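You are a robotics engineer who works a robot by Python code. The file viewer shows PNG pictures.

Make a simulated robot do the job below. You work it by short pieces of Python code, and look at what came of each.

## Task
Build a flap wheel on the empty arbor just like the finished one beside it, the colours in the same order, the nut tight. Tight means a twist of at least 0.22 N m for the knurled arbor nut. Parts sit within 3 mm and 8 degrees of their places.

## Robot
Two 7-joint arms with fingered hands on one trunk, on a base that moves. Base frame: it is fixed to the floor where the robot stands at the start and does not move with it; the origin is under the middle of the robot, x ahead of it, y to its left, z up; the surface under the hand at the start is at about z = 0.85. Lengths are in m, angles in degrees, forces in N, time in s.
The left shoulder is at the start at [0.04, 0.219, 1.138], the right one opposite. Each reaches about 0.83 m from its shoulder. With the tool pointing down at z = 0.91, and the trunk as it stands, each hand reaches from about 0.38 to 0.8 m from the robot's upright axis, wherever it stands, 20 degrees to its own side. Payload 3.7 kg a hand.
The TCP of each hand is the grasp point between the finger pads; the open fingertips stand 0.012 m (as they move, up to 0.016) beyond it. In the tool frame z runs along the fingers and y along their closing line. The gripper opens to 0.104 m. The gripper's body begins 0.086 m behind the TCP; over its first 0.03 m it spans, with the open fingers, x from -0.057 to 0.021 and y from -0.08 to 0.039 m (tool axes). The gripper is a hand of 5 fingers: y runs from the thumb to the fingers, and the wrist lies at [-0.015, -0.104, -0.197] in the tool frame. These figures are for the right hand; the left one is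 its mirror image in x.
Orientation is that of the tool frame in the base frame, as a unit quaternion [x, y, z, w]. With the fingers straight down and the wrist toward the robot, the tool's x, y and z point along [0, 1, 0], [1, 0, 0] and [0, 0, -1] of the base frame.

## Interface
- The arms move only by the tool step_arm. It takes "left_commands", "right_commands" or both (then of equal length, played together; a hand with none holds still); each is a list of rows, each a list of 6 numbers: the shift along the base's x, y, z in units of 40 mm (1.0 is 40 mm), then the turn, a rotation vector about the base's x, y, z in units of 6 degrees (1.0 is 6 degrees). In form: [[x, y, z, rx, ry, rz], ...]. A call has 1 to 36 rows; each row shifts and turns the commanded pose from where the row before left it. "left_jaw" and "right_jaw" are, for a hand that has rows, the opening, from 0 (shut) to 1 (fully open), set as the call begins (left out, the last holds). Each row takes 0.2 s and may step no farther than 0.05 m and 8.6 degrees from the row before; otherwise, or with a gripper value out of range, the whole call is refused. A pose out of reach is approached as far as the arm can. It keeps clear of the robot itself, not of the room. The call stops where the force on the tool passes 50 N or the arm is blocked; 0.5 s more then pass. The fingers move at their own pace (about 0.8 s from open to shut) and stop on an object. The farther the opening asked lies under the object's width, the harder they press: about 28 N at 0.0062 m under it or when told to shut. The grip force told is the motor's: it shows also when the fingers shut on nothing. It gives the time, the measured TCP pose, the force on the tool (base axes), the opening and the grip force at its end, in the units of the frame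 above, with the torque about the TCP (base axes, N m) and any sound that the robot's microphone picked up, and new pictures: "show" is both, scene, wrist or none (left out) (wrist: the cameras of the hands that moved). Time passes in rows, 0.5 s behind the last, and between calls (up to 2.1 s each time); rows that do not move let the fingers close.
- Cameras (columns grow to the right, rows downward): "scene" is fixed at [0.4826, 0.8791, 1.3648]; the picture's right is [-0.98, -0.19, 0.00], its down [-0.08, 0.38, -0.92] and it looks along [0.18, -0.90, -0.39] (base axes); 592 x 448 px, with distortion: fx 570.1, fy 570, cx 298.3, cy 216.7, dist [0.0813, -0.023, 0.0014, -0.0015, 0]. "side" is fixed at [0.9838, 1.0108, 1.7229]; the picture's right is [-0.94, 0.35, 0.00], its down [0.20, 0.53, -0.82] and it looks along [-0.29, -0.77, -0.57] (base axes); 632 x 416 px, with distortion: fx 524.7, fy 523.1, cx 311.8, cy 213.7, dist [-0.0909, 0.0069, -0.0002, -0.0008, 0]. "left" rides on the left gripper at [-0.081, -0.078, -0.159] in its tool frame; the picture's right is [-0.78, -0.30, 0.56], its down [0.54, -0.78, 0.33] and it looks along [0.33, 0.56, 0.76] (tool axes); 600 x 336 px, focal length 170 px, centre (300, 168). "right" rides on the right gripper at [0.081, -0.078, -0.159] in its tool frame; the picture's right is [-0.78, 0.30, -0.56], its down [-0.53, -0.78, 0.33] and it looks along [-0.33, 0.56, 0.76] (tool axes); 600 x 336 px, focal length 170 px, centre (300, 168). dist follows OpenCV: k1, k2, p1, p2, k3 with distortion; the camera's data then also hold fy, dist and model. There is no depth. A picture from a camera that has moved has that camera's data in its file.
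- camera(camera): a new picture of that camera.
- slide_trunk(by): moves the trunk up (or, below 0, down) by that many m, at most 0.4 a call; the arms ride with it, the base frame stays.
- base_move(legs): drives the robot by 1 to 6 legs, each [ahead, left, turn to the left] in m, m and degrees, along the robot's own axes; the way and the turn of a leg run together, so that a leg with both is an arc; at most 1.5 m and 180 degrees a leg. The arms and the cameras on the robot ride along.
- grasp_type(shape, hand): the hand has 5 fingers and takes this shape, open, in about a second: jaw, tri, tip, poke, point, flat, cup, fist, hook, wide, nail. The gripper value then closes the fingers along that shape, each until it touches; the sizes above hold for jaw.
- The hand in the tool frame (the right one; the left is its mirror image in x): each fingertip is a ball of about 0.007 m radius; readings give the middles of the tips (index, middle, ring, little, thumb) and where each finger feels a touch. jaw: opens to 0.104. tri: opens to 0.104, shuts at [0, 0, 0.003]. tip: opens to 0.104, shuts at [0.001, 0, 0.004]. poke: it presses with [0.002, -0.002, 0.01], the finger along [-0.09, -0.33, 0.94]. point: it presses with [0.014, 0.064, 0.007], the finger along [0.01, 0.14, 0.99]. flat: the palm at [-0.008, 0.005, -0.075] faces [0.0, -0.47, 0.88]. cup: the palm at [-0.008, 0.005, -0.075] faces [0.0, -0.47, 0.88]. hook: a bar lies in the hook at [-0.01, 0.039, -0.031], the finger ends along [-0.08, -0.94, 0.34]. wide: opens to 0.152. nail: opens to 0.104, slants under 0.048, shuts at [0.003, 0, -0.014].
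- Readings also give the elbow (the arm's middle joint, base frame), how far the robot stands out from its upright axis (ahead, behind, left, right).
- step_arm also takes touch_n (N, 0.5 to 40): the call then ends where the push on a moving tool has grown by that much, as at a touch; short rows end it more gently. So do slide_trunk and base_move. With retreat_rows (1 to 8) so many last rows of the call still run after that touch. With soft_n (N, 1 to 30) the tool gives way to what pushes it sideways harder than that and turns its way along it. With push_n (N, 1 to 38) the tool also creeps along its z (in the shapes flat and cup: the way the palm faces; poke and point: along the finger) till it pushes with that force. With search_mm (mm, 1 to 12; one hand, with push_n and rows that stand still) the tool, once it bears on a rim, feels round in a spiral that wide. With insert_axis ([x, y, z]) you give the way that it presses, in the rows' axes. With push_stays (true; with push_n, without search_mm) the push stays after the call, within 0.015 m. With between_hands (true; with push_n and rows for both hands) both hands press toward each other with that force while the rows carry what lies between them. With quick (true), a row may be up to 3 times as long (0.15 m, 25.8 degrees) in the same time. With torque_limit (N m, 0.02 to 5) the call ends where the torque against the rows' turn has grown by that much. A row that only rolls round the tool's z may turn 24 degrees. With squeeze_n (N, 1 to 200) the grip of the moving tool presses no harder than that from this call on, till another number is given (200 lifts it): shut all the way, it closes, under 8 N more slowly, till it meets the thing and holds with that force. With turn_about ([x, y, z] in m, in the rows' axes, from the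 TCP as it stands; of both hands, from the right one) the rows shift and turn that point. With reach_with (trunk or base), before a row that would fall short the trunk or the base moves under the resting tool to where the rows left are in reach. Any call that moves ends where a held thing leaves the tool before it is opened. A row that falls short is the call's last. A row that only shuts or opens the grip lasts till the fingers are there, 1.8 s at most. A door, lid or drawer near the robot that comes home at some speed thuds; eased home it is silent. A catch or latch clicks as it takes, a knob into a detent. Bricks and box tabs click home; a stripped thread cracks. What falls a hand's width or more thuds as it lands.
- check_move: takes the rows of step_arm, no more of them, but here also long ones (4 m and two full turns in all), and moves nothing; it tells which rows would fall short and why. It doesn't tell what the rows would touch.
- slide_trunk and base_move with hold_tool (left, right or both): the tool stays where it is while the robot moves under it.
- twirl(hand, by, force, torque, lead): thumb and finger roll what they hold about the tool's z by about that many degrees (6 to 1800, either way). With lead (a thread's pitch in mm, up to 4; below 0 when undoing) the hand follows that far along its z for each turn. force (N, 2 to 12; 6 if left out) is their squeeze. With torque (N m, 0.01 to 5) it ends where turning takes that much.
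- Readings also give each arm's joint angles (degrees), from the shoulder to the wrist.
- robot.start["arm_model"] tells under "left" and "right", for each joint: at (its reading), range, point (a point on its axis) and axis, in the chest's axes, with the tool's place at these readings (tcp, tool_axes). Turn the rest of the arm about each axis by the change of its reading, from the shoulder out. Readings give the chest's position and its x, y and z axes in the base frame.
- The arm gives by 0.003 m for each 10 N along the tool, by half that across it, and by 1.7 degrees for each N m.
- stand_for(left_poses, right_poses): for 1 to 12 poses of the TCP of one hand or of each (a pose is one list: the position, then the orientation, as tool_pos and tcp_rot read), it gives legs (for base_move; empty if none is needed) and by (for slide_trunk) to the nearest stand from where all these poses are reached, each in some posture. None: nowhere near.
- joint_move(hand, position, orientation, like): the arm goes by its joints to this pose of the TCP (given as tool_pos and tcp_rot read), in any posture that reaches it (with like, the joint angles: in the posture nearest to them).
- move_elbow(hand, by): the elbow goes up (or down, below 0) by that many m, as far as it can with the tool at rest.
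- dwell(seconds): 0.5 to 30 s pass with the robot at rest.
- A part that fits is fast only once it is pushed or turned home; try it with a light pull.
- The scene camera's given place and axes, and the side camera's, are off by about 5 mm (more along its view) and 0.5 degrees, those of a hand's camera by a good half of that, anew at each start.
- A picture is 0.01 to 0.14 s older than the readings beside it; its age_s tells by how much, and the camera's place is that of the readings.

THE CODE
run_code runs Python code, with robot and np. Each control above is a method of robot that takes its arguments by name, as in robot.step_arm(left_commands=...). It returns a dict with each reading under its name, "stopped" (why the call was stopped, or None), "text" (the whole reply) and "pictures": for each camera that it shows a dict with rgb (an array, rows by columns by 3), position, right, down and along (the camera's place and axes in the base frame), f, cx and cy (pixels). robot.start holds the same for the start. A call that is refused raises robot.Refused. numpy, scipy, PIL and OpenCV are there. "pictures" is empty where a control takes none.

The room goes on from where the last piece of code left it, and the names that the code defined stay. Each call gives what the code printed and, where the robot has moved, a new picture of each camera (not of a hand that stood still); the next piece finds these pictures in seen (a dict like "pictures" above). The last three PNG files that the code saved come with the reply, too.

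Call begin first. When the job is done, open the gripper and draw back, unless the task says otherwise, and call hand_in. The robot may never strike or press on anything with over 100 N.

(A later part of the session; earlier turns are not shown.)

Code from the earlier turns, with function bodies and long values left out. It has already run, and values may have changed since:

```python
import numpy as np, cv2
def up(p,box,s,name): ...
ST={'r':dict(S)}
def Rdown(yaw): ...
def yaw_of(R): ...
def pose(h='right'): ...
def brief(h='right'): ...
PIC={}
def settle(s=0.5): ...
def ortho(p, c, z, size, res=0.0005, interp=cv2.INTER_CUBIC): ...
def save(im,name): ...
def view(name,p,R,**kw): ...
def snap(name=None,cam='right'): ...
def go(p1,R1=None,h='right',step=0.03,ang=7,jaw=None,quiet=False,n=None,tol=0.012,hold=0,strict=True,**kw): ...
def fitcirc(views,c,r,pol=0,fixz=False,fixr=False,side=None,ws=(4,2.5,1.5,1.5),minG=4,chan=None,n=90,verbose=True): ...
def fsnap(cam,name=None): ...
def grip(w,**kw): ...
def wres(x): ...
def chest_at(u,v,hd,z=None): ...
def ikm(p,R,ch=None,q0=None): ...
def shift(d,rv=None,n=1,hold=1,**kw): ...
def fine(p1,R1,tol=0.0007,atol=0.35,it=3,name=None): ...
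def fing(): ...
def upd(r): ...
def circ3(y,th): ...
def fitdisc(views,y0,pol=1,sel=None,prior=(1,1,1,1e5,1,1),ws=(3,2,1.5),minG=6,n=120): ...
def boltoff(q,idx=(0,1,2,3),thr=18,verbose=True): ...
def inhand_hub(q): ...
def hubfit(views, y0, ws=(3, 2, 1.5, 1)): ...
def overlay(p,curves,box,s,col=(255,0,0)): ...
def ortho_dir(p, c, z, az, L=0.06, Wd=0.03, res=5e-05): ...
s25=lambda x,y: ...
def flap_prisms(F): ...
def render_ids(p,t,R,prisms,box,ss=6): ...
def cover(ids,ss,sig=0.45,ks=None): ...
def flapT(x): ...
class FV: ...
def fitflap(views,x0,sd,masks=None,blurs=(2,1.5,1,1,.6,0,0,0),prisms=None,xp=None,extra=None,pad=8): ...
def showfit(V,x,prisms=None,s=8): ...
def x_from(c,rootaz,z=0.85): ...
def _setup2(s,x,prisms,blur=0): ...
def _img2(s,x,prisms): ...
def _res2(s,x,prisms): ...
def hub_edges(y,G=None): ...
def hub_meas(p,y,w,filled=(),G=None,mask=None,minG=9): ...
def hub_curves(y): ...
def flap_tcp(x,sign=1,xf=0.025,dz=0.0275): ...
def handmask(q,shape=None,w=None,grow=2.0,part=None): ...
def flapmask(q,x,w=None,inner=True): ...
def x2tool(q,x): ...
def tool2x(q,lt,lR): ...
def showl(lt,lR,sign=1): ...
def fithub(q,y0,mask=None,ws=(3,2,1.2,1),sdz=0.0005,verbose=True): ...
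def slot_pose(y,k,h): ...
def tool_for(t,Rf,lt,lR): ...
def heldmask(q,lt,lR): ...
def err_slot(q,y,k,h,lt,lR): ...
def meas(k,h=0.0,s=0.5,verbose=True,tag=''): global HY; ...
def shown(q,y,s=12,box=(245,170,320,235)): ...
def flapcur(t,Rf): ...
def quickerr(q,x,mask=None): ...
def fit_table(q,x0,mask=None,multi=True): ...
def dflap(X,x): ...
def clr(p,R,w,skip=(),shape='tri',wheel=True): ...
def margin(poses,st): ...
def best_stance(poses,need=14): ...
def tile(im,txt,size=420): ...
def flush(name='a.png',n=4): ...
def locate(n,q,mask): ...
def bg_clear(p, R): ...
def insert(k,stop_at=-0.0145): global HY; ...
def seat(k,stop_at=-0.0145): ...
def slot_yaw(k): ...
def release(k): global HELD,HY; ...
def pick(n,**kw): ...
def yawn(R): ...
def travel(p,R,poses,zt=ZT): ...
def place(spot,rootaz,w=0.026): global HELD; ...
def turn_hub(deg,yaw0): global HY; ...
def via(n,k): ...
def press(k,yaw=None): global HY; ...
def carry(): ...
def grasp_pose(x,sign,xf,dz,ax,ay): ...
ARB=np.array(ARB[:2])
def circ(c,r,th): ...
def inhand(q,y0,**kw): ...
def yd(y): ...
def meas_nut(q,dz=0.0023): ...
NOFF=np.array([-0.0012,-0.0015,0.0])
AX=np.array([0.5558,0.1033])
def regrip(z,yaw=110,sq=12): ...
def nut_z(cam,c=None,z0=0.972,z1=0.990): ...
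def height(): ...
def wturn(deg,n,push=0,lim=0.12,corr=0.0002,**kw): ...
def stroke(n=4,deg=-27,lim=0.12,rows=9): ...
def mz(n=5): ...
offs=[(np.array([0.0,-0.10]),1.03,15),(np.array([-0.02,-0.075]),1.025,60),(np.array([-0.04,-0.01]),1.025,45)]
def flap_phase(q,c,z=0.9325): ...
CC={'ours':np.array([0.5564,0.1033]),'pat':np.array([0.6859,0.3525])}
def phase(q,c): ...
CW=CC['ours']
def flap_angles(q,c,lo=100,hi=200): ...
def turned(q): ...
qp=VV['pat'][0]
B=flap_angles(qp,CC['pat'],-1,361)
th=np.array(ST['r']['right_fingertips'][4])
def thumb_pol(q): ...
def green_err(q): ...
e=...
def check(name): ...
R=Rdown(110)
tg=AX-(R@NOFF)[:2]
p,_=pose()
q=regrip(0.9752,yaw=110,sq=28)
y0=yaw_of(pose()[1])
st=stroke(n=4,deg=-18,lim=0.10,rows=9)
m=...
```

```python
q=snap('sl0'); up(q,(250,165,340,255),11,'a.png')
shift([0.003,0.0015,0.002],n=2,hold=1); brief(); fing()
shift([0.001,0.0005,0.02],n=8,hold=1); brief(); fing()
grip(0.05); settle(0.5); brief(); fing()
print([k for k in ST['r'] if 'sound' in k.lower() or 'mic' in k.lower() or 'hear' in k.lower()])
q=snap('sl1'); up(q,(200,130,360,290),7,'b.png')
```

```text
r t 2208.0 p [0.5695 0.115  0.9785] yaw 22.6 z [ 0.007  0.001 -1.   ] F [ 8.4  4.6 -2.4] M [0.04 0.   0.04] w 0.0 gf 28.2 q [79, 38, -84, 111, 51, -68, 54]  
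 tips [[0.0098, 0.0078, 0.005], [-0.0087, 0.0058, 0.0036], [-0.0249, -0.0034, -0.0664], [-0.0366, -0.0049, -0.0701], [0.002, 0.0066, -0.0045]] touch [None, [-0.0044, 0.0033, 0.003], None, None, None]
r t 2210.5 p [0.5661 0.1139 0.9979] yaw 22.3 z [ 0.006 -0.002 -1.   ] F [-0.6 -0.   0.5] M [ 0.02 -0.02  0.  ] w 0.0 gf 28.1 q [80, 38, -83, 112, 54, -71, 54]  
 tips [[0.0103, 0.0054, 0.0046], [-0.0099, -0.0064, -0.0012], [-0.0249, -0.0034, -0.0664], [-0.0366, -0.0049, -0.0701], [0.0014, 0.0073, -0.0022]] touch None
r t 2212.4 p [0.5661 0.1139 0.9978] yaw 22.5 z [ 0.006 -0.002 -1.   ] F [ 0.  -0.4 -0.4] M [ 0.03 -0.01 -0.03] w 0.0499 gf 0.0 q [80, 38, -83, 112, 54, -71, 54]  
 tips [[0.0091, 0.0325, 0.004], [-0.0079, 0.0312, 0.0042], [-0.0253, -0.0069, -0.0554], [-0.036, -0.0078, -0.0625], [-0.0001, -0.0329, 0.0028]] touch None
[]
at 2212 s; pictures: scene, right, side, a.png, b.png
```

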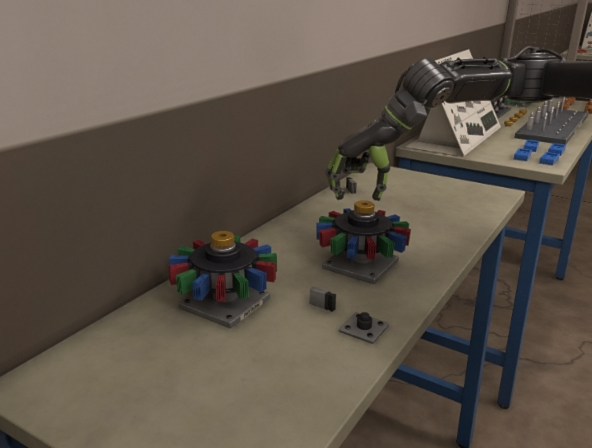

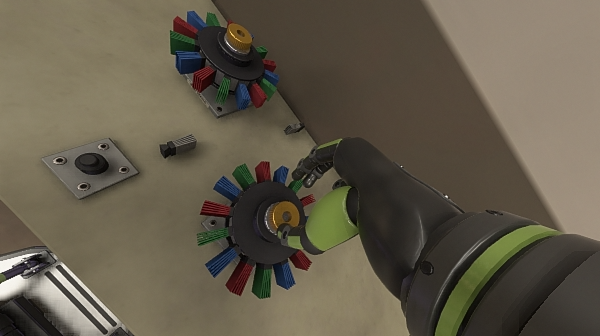

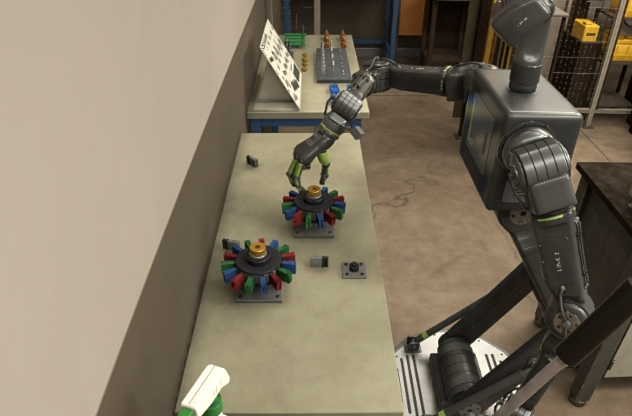

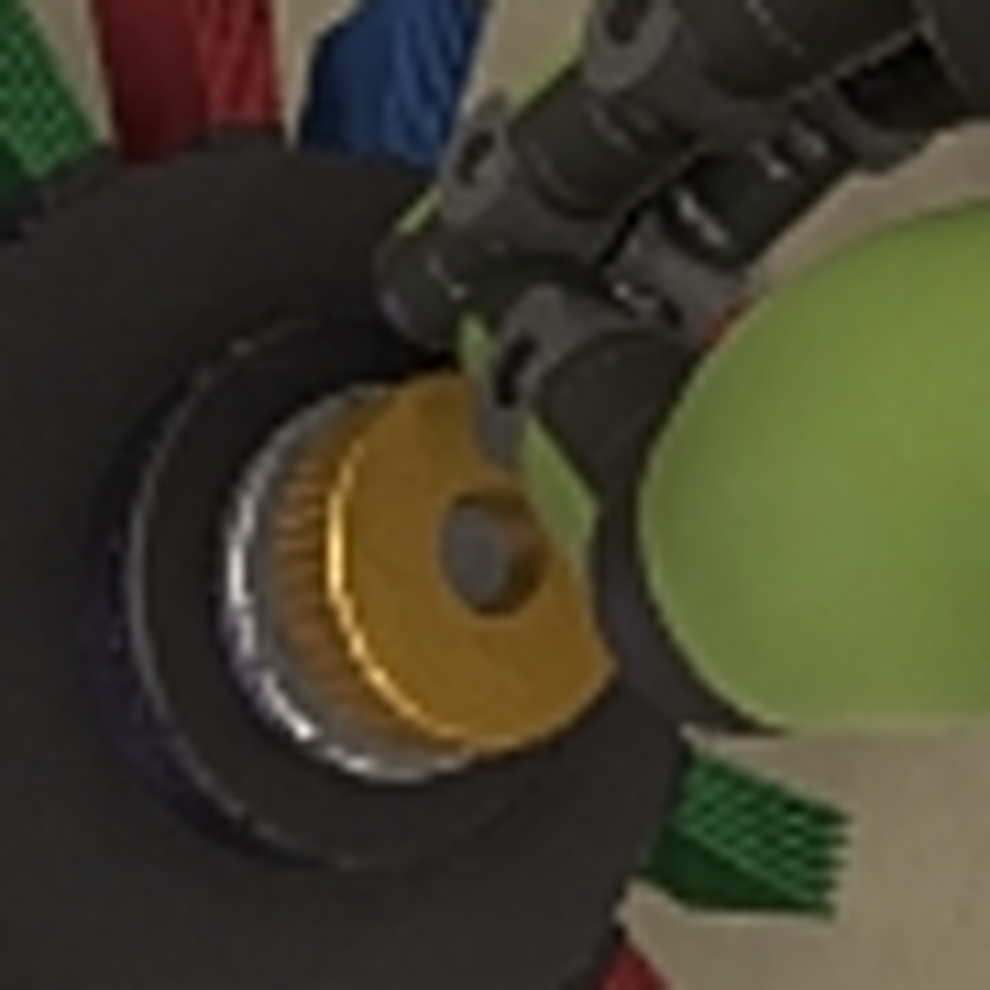

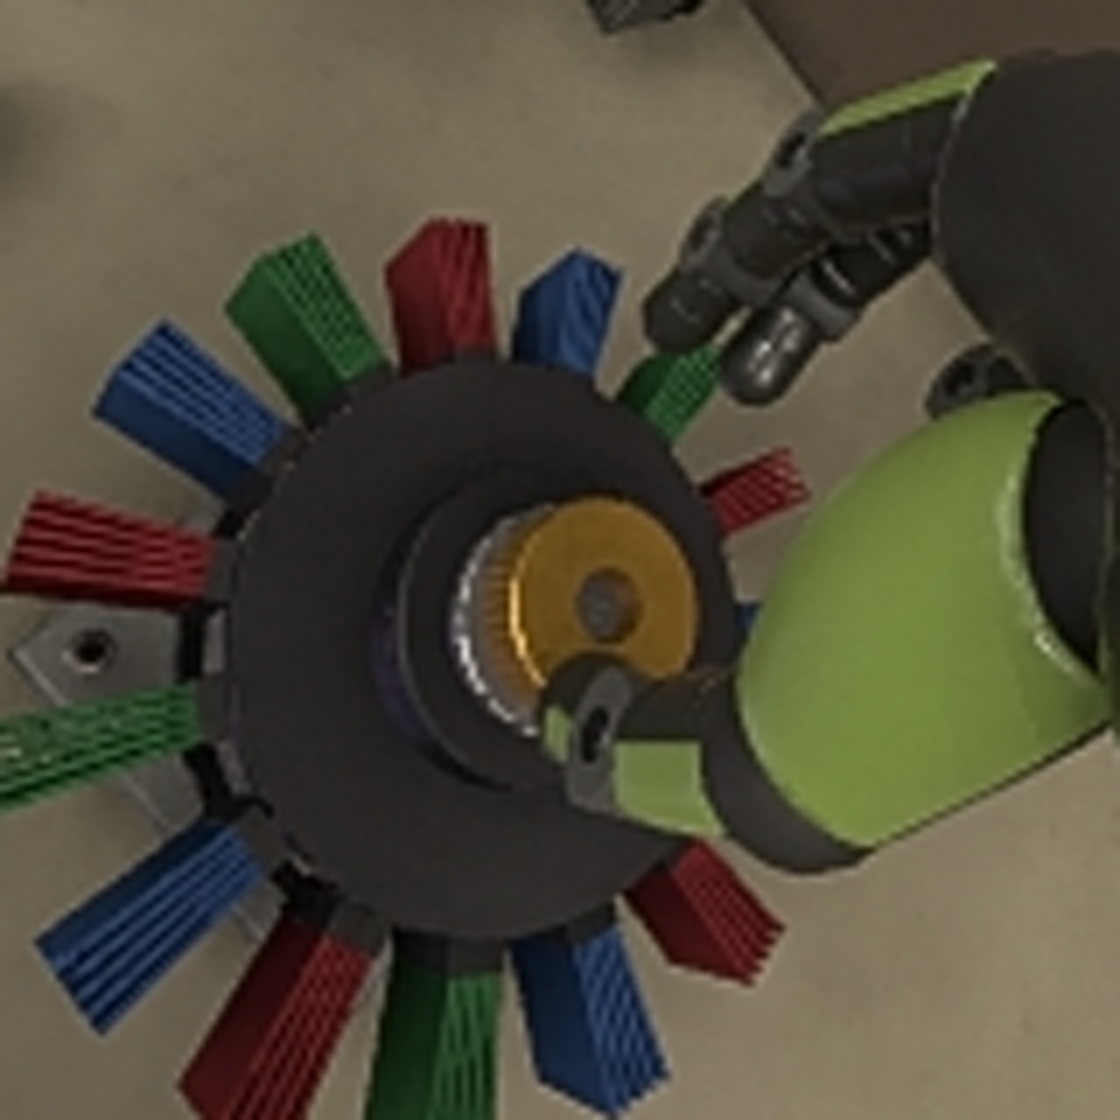

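```python
R=Rdown(70); tg=AX-(R@NOFF)[:2]
go(np.r_[tg,0.999],R)
q=fine(np.r_[tg,0.997],R,name='lo2'); print(q['tp'],fitcirc([q],np.r_[ARB,0.976],0.0061,fixz=True,verbose=False))
p,_=pose(); shift(np.r_[tg-p[:2],0.975-p[2]],n=8,hold=1,touch_n=3); brief()
assert not ST['r'].get('stopped')
q=fine(np.r_[tg,0.9733],R,tol=0.0007,it=3,name='nr'); brief(); fing()
grip(0.0,squeeze_n=26); settle(1.5); brief(); fing()
y0=yaw_of(pose()[1]); m,F=mz(3); print('start',round(m,3))
for i in range(14):
    st=wturn(-1.5,1,lim=None,corr=0.00005)
    if st: print('STOP',st); break
    m,F=mz(3); print('   turned %.1f torque %.3f'%(y0-yaw_of(pose()[1]),m))
    if m>0.335 or pose()[0][2]>0.9755: break
fing()
```

```text
r t 2214.2 p [0.5541 0.1063 0.9996] yaw 70.2 z [-0.002  0.004 -1.   ] F [-0.6 -0.6 -0.8] M [-0.   -0.02  0.01] w 0.0498 gf 0.1 q [79, 42, -79, 99, 93, -59, -16]  
[0.5548 0.1057 0.9975] [0.5556 0.103  0.976  0.0063]
r t 2220.2 p [0.5551 0.1041 0.9763] yaw 70.2 z [ 0.002 -0.002 -1.   ] F [-0.1 -0.5  0.1] M [-0.02 -0.02  0.01] w 0.0498 gf 0.1 q [78, 42, -81, 99, 91, -56, -18]  
r t 2223.8 p [0.5563 0.1056 0.972 ] yaw 69.8 z [ 0.01  0.   -1.  ] F [0.2 0.7 0.5] M [-0.01  0.01  0.03] w 0.0498 gf 0.1 q [77, 42, -81, 99, 90, -55, -17]  
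 tips [[0.0091, 0.0325, 0.004], [-0.0079, 0.0312, 0.0042], [-0.0253, -0.0069, -0.0554], [-0.036, -0.0078, -0.0625], [-0.0001, -0.0329, 0.0028]] touch None
r t 2227.0 p [0.5562 0.1053 0.972 ] yaw 69.7 z [ 0.008  0.    -1.   ] F [-2.2  0.2  0.7] M [-0.03 -0.    0.  ] w 0.0231 gf 26.1 q [77, 42, -81, 99, 90, -55, -17]  
 tips [[0.0091, 0.0169, 0.0041], [-0.0099, 0.0192, 0.004], [-0.025, -0.0049, -0.0656], [-0.0366, -0.0062, -0.07], [0.0001, -0.0224, 0.0033]] touch [[0.0071, 0.0146, 0.0038], [-0.0079, 0.0161, 0.0035], None, None, [0.0001, -0.0191, 0.0027]]
start 0.017
r t 2229.5 p [0.5561 0.1054 0.9723] yaw 68.2 z [ 0.004  0.006 -1.   ] F [-1.   0.5  0.7] M [ 0.02 -0.02  0.  ] w 0.0226 gf 26.1 q [77, 42, -82, 100, 89, -55, -15]  
   turned 1.5 torque -0.019
r t 2231.6 p [0.5562 0.1054 0.9723] yaw 66.8 z [ 0.004  0.004 -1.   ] F [-2.9 -1.  -0.3] M [ 0.01 -0.03  0.02] w 0.0223 gf 26.4 q [77, 42, -82, 100, 88, -55, -12]  
   turned 3.0 torque 0.027
r t 2233.6 p [0.556  0.1054 0.9724] yaw 65.5 z [ 0.002  0.006 -1.   ] F [-2.8 -1.5  0.7] M [0.03 0.   0.09] w 0.0216 gf 25.6 q [77, 43, -82, 101, 87, -54, -10]  
   turned 4.2 torque 0.105
r t 2235.8 p [0.5562 0.1054 0.9724] yaw 64.2 z [ 0.     0.004 -1.   ] F [-2.1 -1.1 -0.5] M [-0.02  0.02  0.15] w 0.0214 gf 26.0 q [77, 43, -82, 101, 86, -54, -8]  
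   turned 5.3 torque 0.208
r t 2237.8 p [0.5559 0.1057 0.9724] yaw 62.8 z [ 0.     0.002 -1.   ] F [-4.  -1.9 -0.1] M [0.04 0.   0.22] w 0.0214 gf 26.4 q [78, 43, -82, 102, 84, -54, -6]  
   turned 6.8 torque 0.323
r t 2239.8 p [0.5559 0.1057 0.9723] yaw 61.5 z [ 0.  0. -1.] F [-2.2 -1.3 -0.3] M [-0.03  0.04  0.35] w 0.0214 gf 25.6 q [78, 43, -82, 102, 83, -54, -4]  
   turned 8.1 torque 0.363
 tips [[0.0095, 0.0171, 0.0042], [-0.0088, 0.0188, 0.0043], [-0.025, -0.0049, -0.0656], [-0.0366, -0.0062, -0.07], [-0.0015, -0.0232, 0.0028]] touch [[0.007, 0.0138, 0.0035], [-0.007, 0.0159, 0.0038], None, None, [-0.0009, -0.0192, 0.0022]]
at 2241 s; pictures: scene, right, side
```

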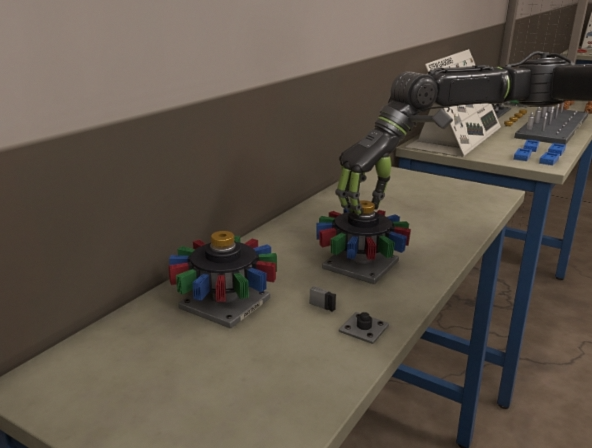

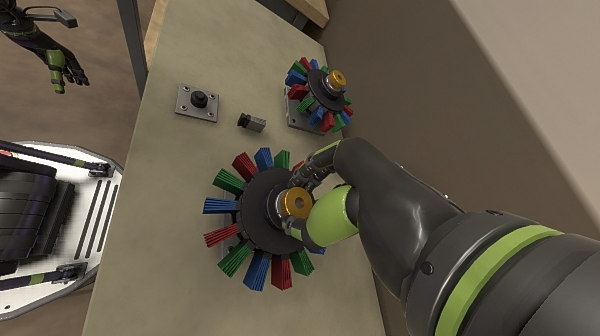

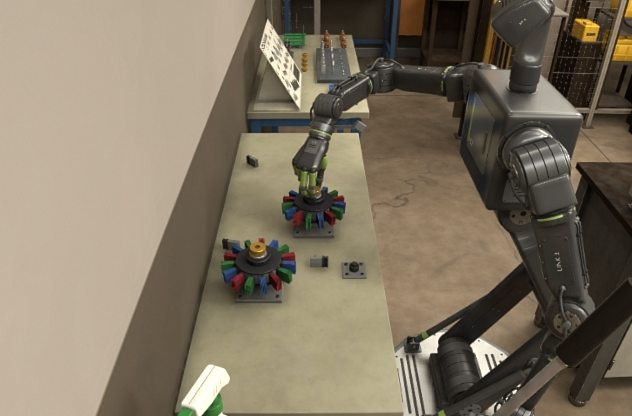

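```python
grip(0.056); settle(0.5); brief(); fing()
shift([0,0,0.055],n=5,hold=1); brief()
check('ph10')
V2=[PIC['ph10']]+[view('fin2_%d'%i,np.r_[ARB+o,z],Rdown(y)) for i,(o,z,y) in enumerate(offs[1:])]
print('nut hole',fitcirc(V2,np.r_[ARB,0.976],0.006,verbose=False),'flange',fitcirc(V2,np.r_[ARB,0.938],0.0533,verbose=False))
zt,s,d=height()
print([k for k in ST['r'] if 'sound' in k.lower() or 'mic' in k.lower() or 'hear' in k.lower()])
```

```text
r t 2243.8 p [0.5567 0.1057 0.972 ] yaw 60.9 z [ 0.  0. -1.] F [0.5 0.7 0.3] M [-0.05 -0.02  0.04] w 0.056 gf 0.0 q [78, 43, -82, 103, 83, -54, -3]  
 tips [[0.0096, 0.0342, 0.0038], [-0.0089, 0.0355, 0.004], [-0.0253, -0.0071, -0.0544], [-0.0362, -0.0077, -0.0619], [0.0002, -0.036, 0.0032]] touch None
r t 2245.4 p [0.5532 0.1058 1.0273] yaw 60.9 z [ 0.  0. -1.] F [ 0.6 -0.3 -1.1] M [-0.   -0.04  0.01] w 0.056 gf 0.1 q [84, 43, -80, 104, 88, -59, -2]  
r t 2247.6 p [0.5586 0.0012 1.0308] yaw 14.9 z [ 0.004  0.003 -1.   ] F [-0.3  0.2  0. ] M [-0.02  0.   -0.01] w 0.056 gf 0.0 q [85, 56, -82, 118, 62, -69, 50]  
phase [np.float64(54.3), np.float64(54.5)]
[('GG', 0.2), ('BB', 0.4), ('RR', 0.1), ('GG', 1.5), ('BB', 0.5), ('RR', 0.7), ('GG', 1.6), ('BB', 1.4), ('RR', 1.1), ('GG', 0.7), ('BB', 0.4), ('RR', 0.3), ('GG', 0.5), ('BB', -0.1), ('RR', -0.5)]
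r t 2249.9 p [0.5384 0.029  1.0258] yaw 59.8 z [-0.002  0.002 -1.   ] F [-0.3 -0.7  0.2] M [ 0.01  0.   -0.04] w 0.056 gf 0.0 q [82, 56, -80, 108, 94, -59, -10]  
r t 2251.4 p [0.5173 0.0951 1.0265] yaw 45.3 z [ 0.006 -0.001 -1.   ] F [-0.9 -0.1 -0.4] M [-0.01 -0.03  0.  ] w 0.056 gf 0.1 q [85, 48, -83, 118, 72, -61, 28]  
nut hole [0.5574 0.1031 0.9741 0.0063] flange [0.5574 0.1036 0.9378 0.0533]
nut top 0.9766 0.9769
[]
at 2251 s; pictures: scene, right, side, a.png
```

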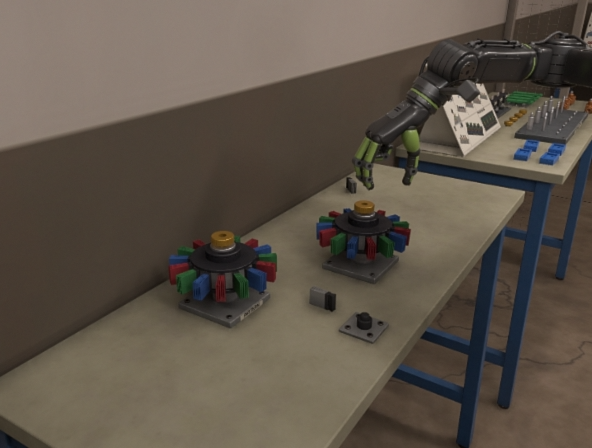

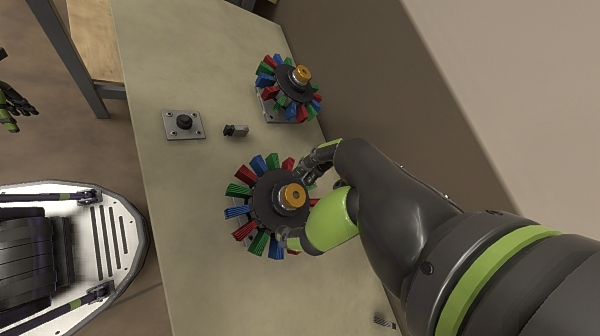

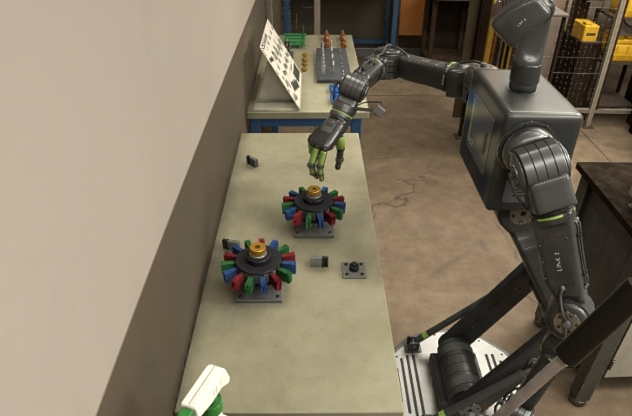

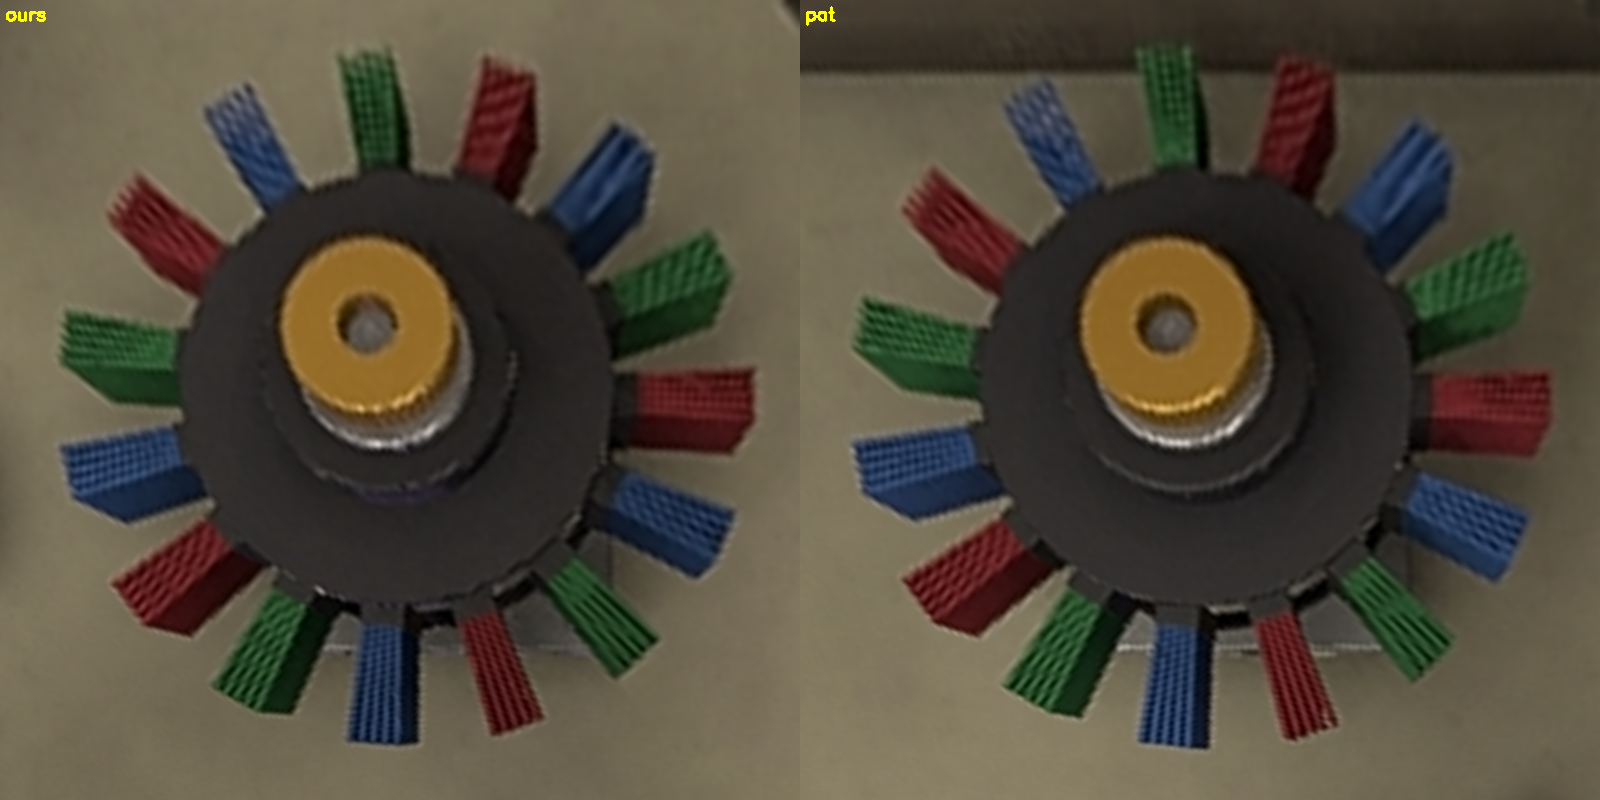

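```python
p,_=pose()
go(np.array([0.54,0.0,1.06]),Rdown(50))
go(np.array([0.50,-0.14,1.08]),Rdown(50))
grip(0.104); settle(2.0); brief(); fing()
s=fsnap('scene','end_sc'); d=fsnap('side','end_sd')
from PIL import Image
a=robot.start['pictures']['side']['rgb']; b=d['rgb']
im=np.hstack([a[100:400,170:440],b[100:400,170:440]])
Image.fromarray(im).resize((1620,900),Image.BICUBIC).save('a.png')
up(s,(140,150,460,370),5,'b.png')
```

```text
r t 2253.3 p [ 0.5376 -0.001   1.0574] yaw 49.9 z [ 0.001 -0.004 -1.   ] F [-0.1 -0.3  0.5] M [-0.    0.04 -0.03] w 0.056 gf 0.0 q [87, 61, -80, 111, 91, -61, 0]  
r t 2255.3 p [ 0.499  -0.1407  1.0799] yaw 49.9 z [-0.006  0.001 -1.   ] F [0.7 0.1 0.2] M [-0.01 -0.03  0.  ] w 0.056 gf 0.0 q [85, 80, -73, 107, 108, -68, -24]  
r t 2262.8 p [ 0.499  -0.1406  1.0799] yaw 49.9 z [-0.006  0.001 -1.   ] F [-0.3 -0.  -0.1] M [-0.   -0.02  0.01] w 0.0967 gf 0.1 q [85, 80, -73, 107, 108, -68, -24]  
 tips [[0.0079, 0.0596, 0.003], [-0.009, 0.059, 0.0044], [-0.0253, -0.0071, -0.0544], [-0.0362, -0.0077, -0.0619], [-0.0003, -0.06, 0.0017]] touch None
at 2263 s; pictures: scene, right, side, a.png, b.png
```

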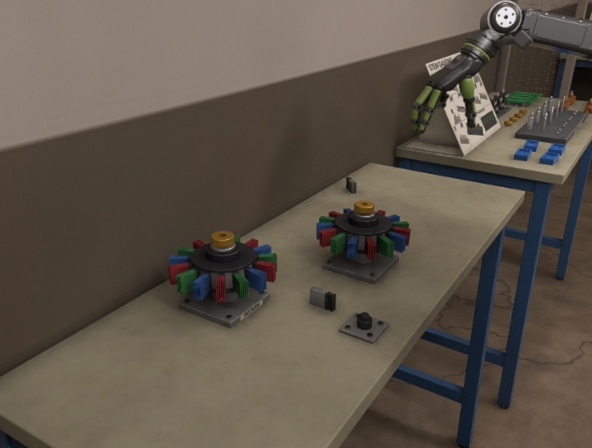

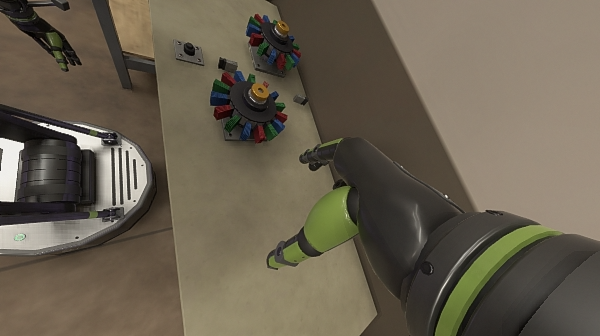

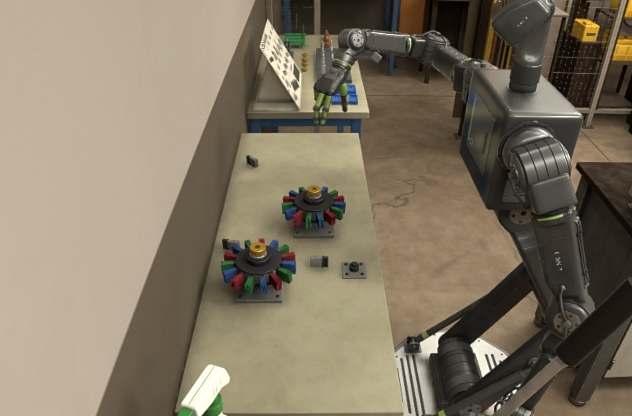

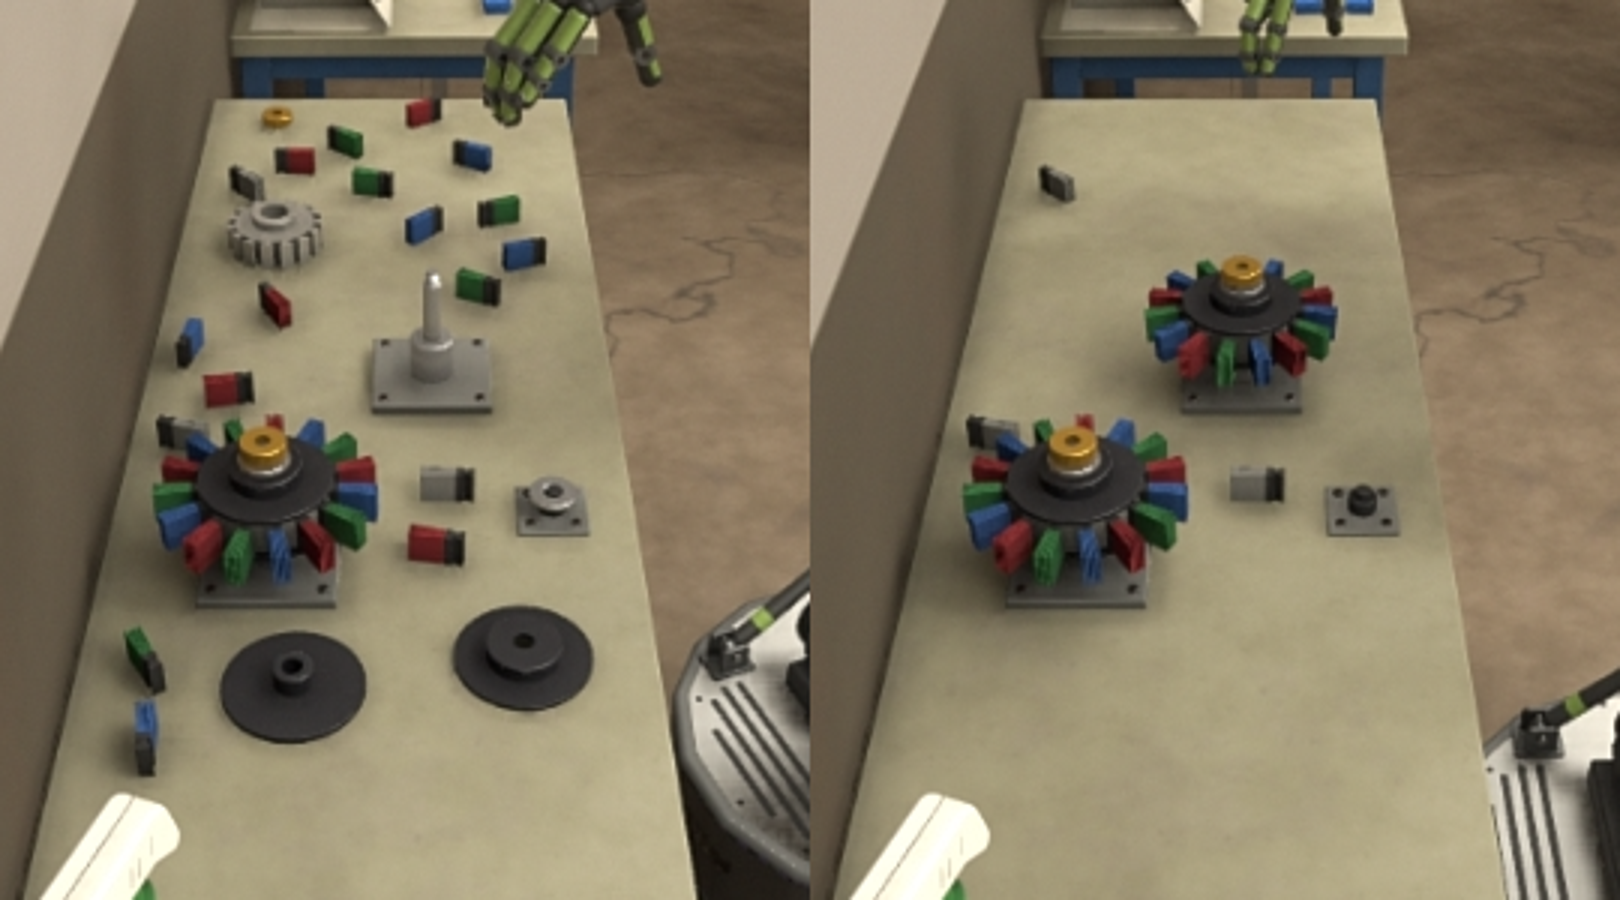

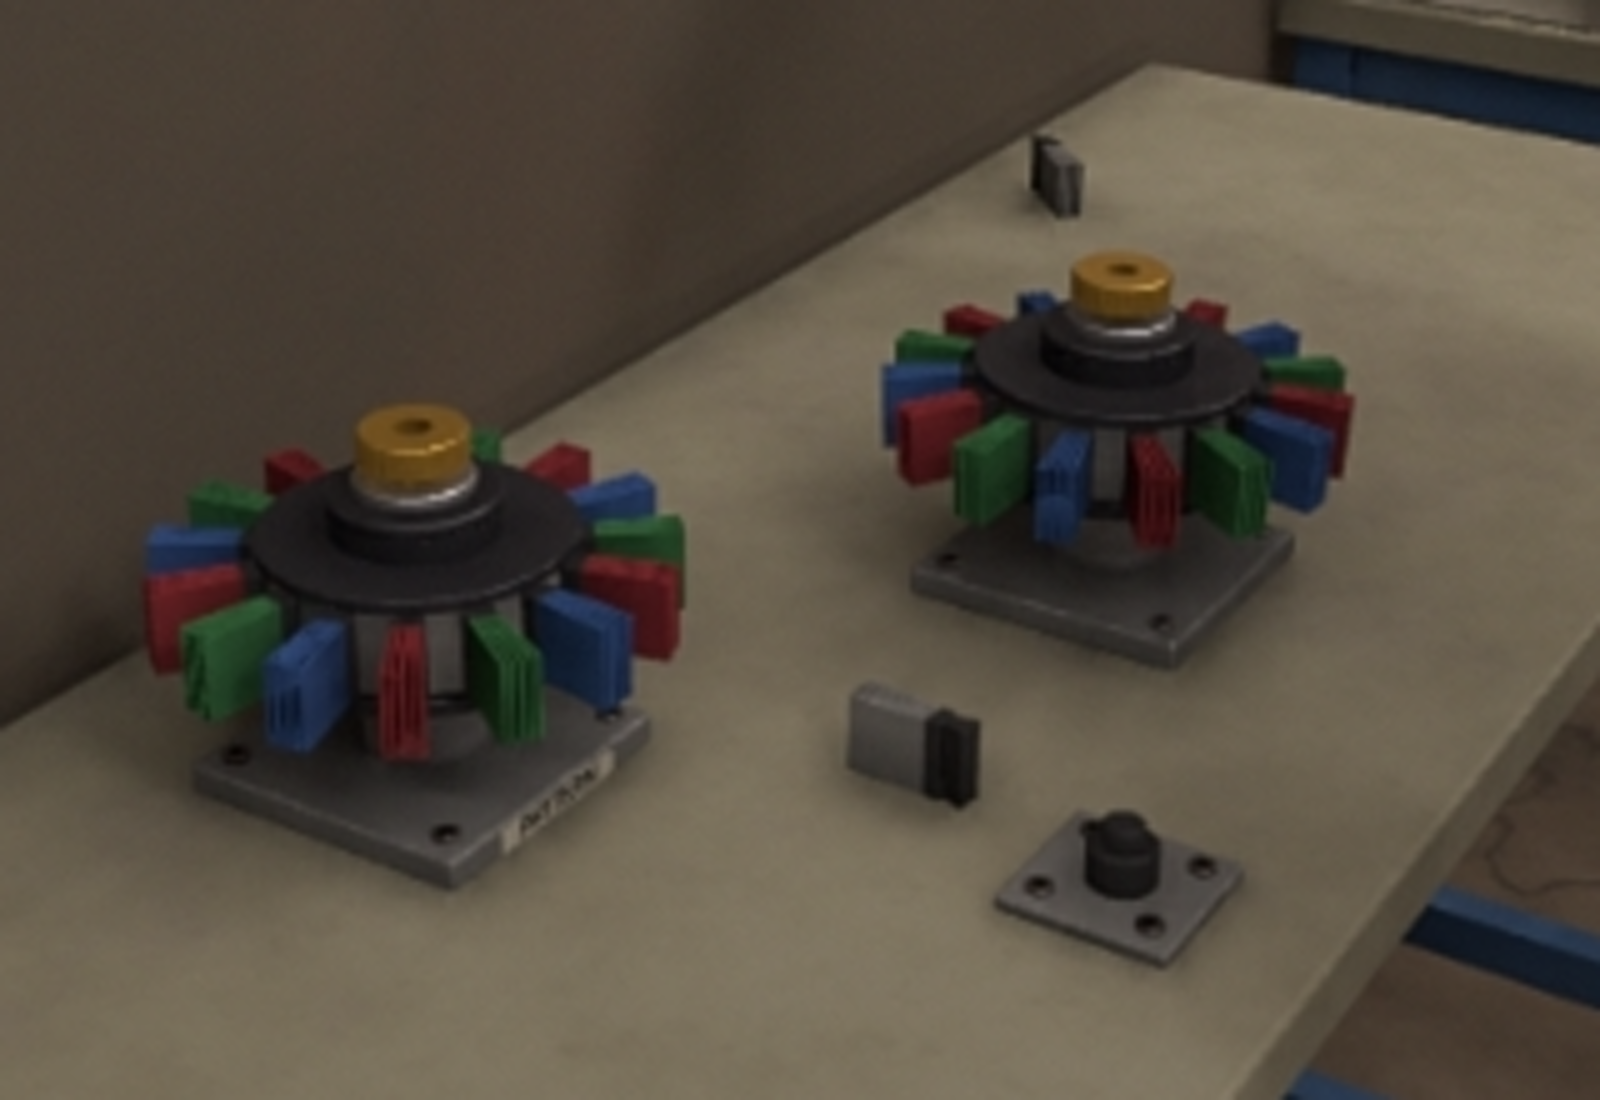

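Request:
hand_in()

```text
Handed in.
```

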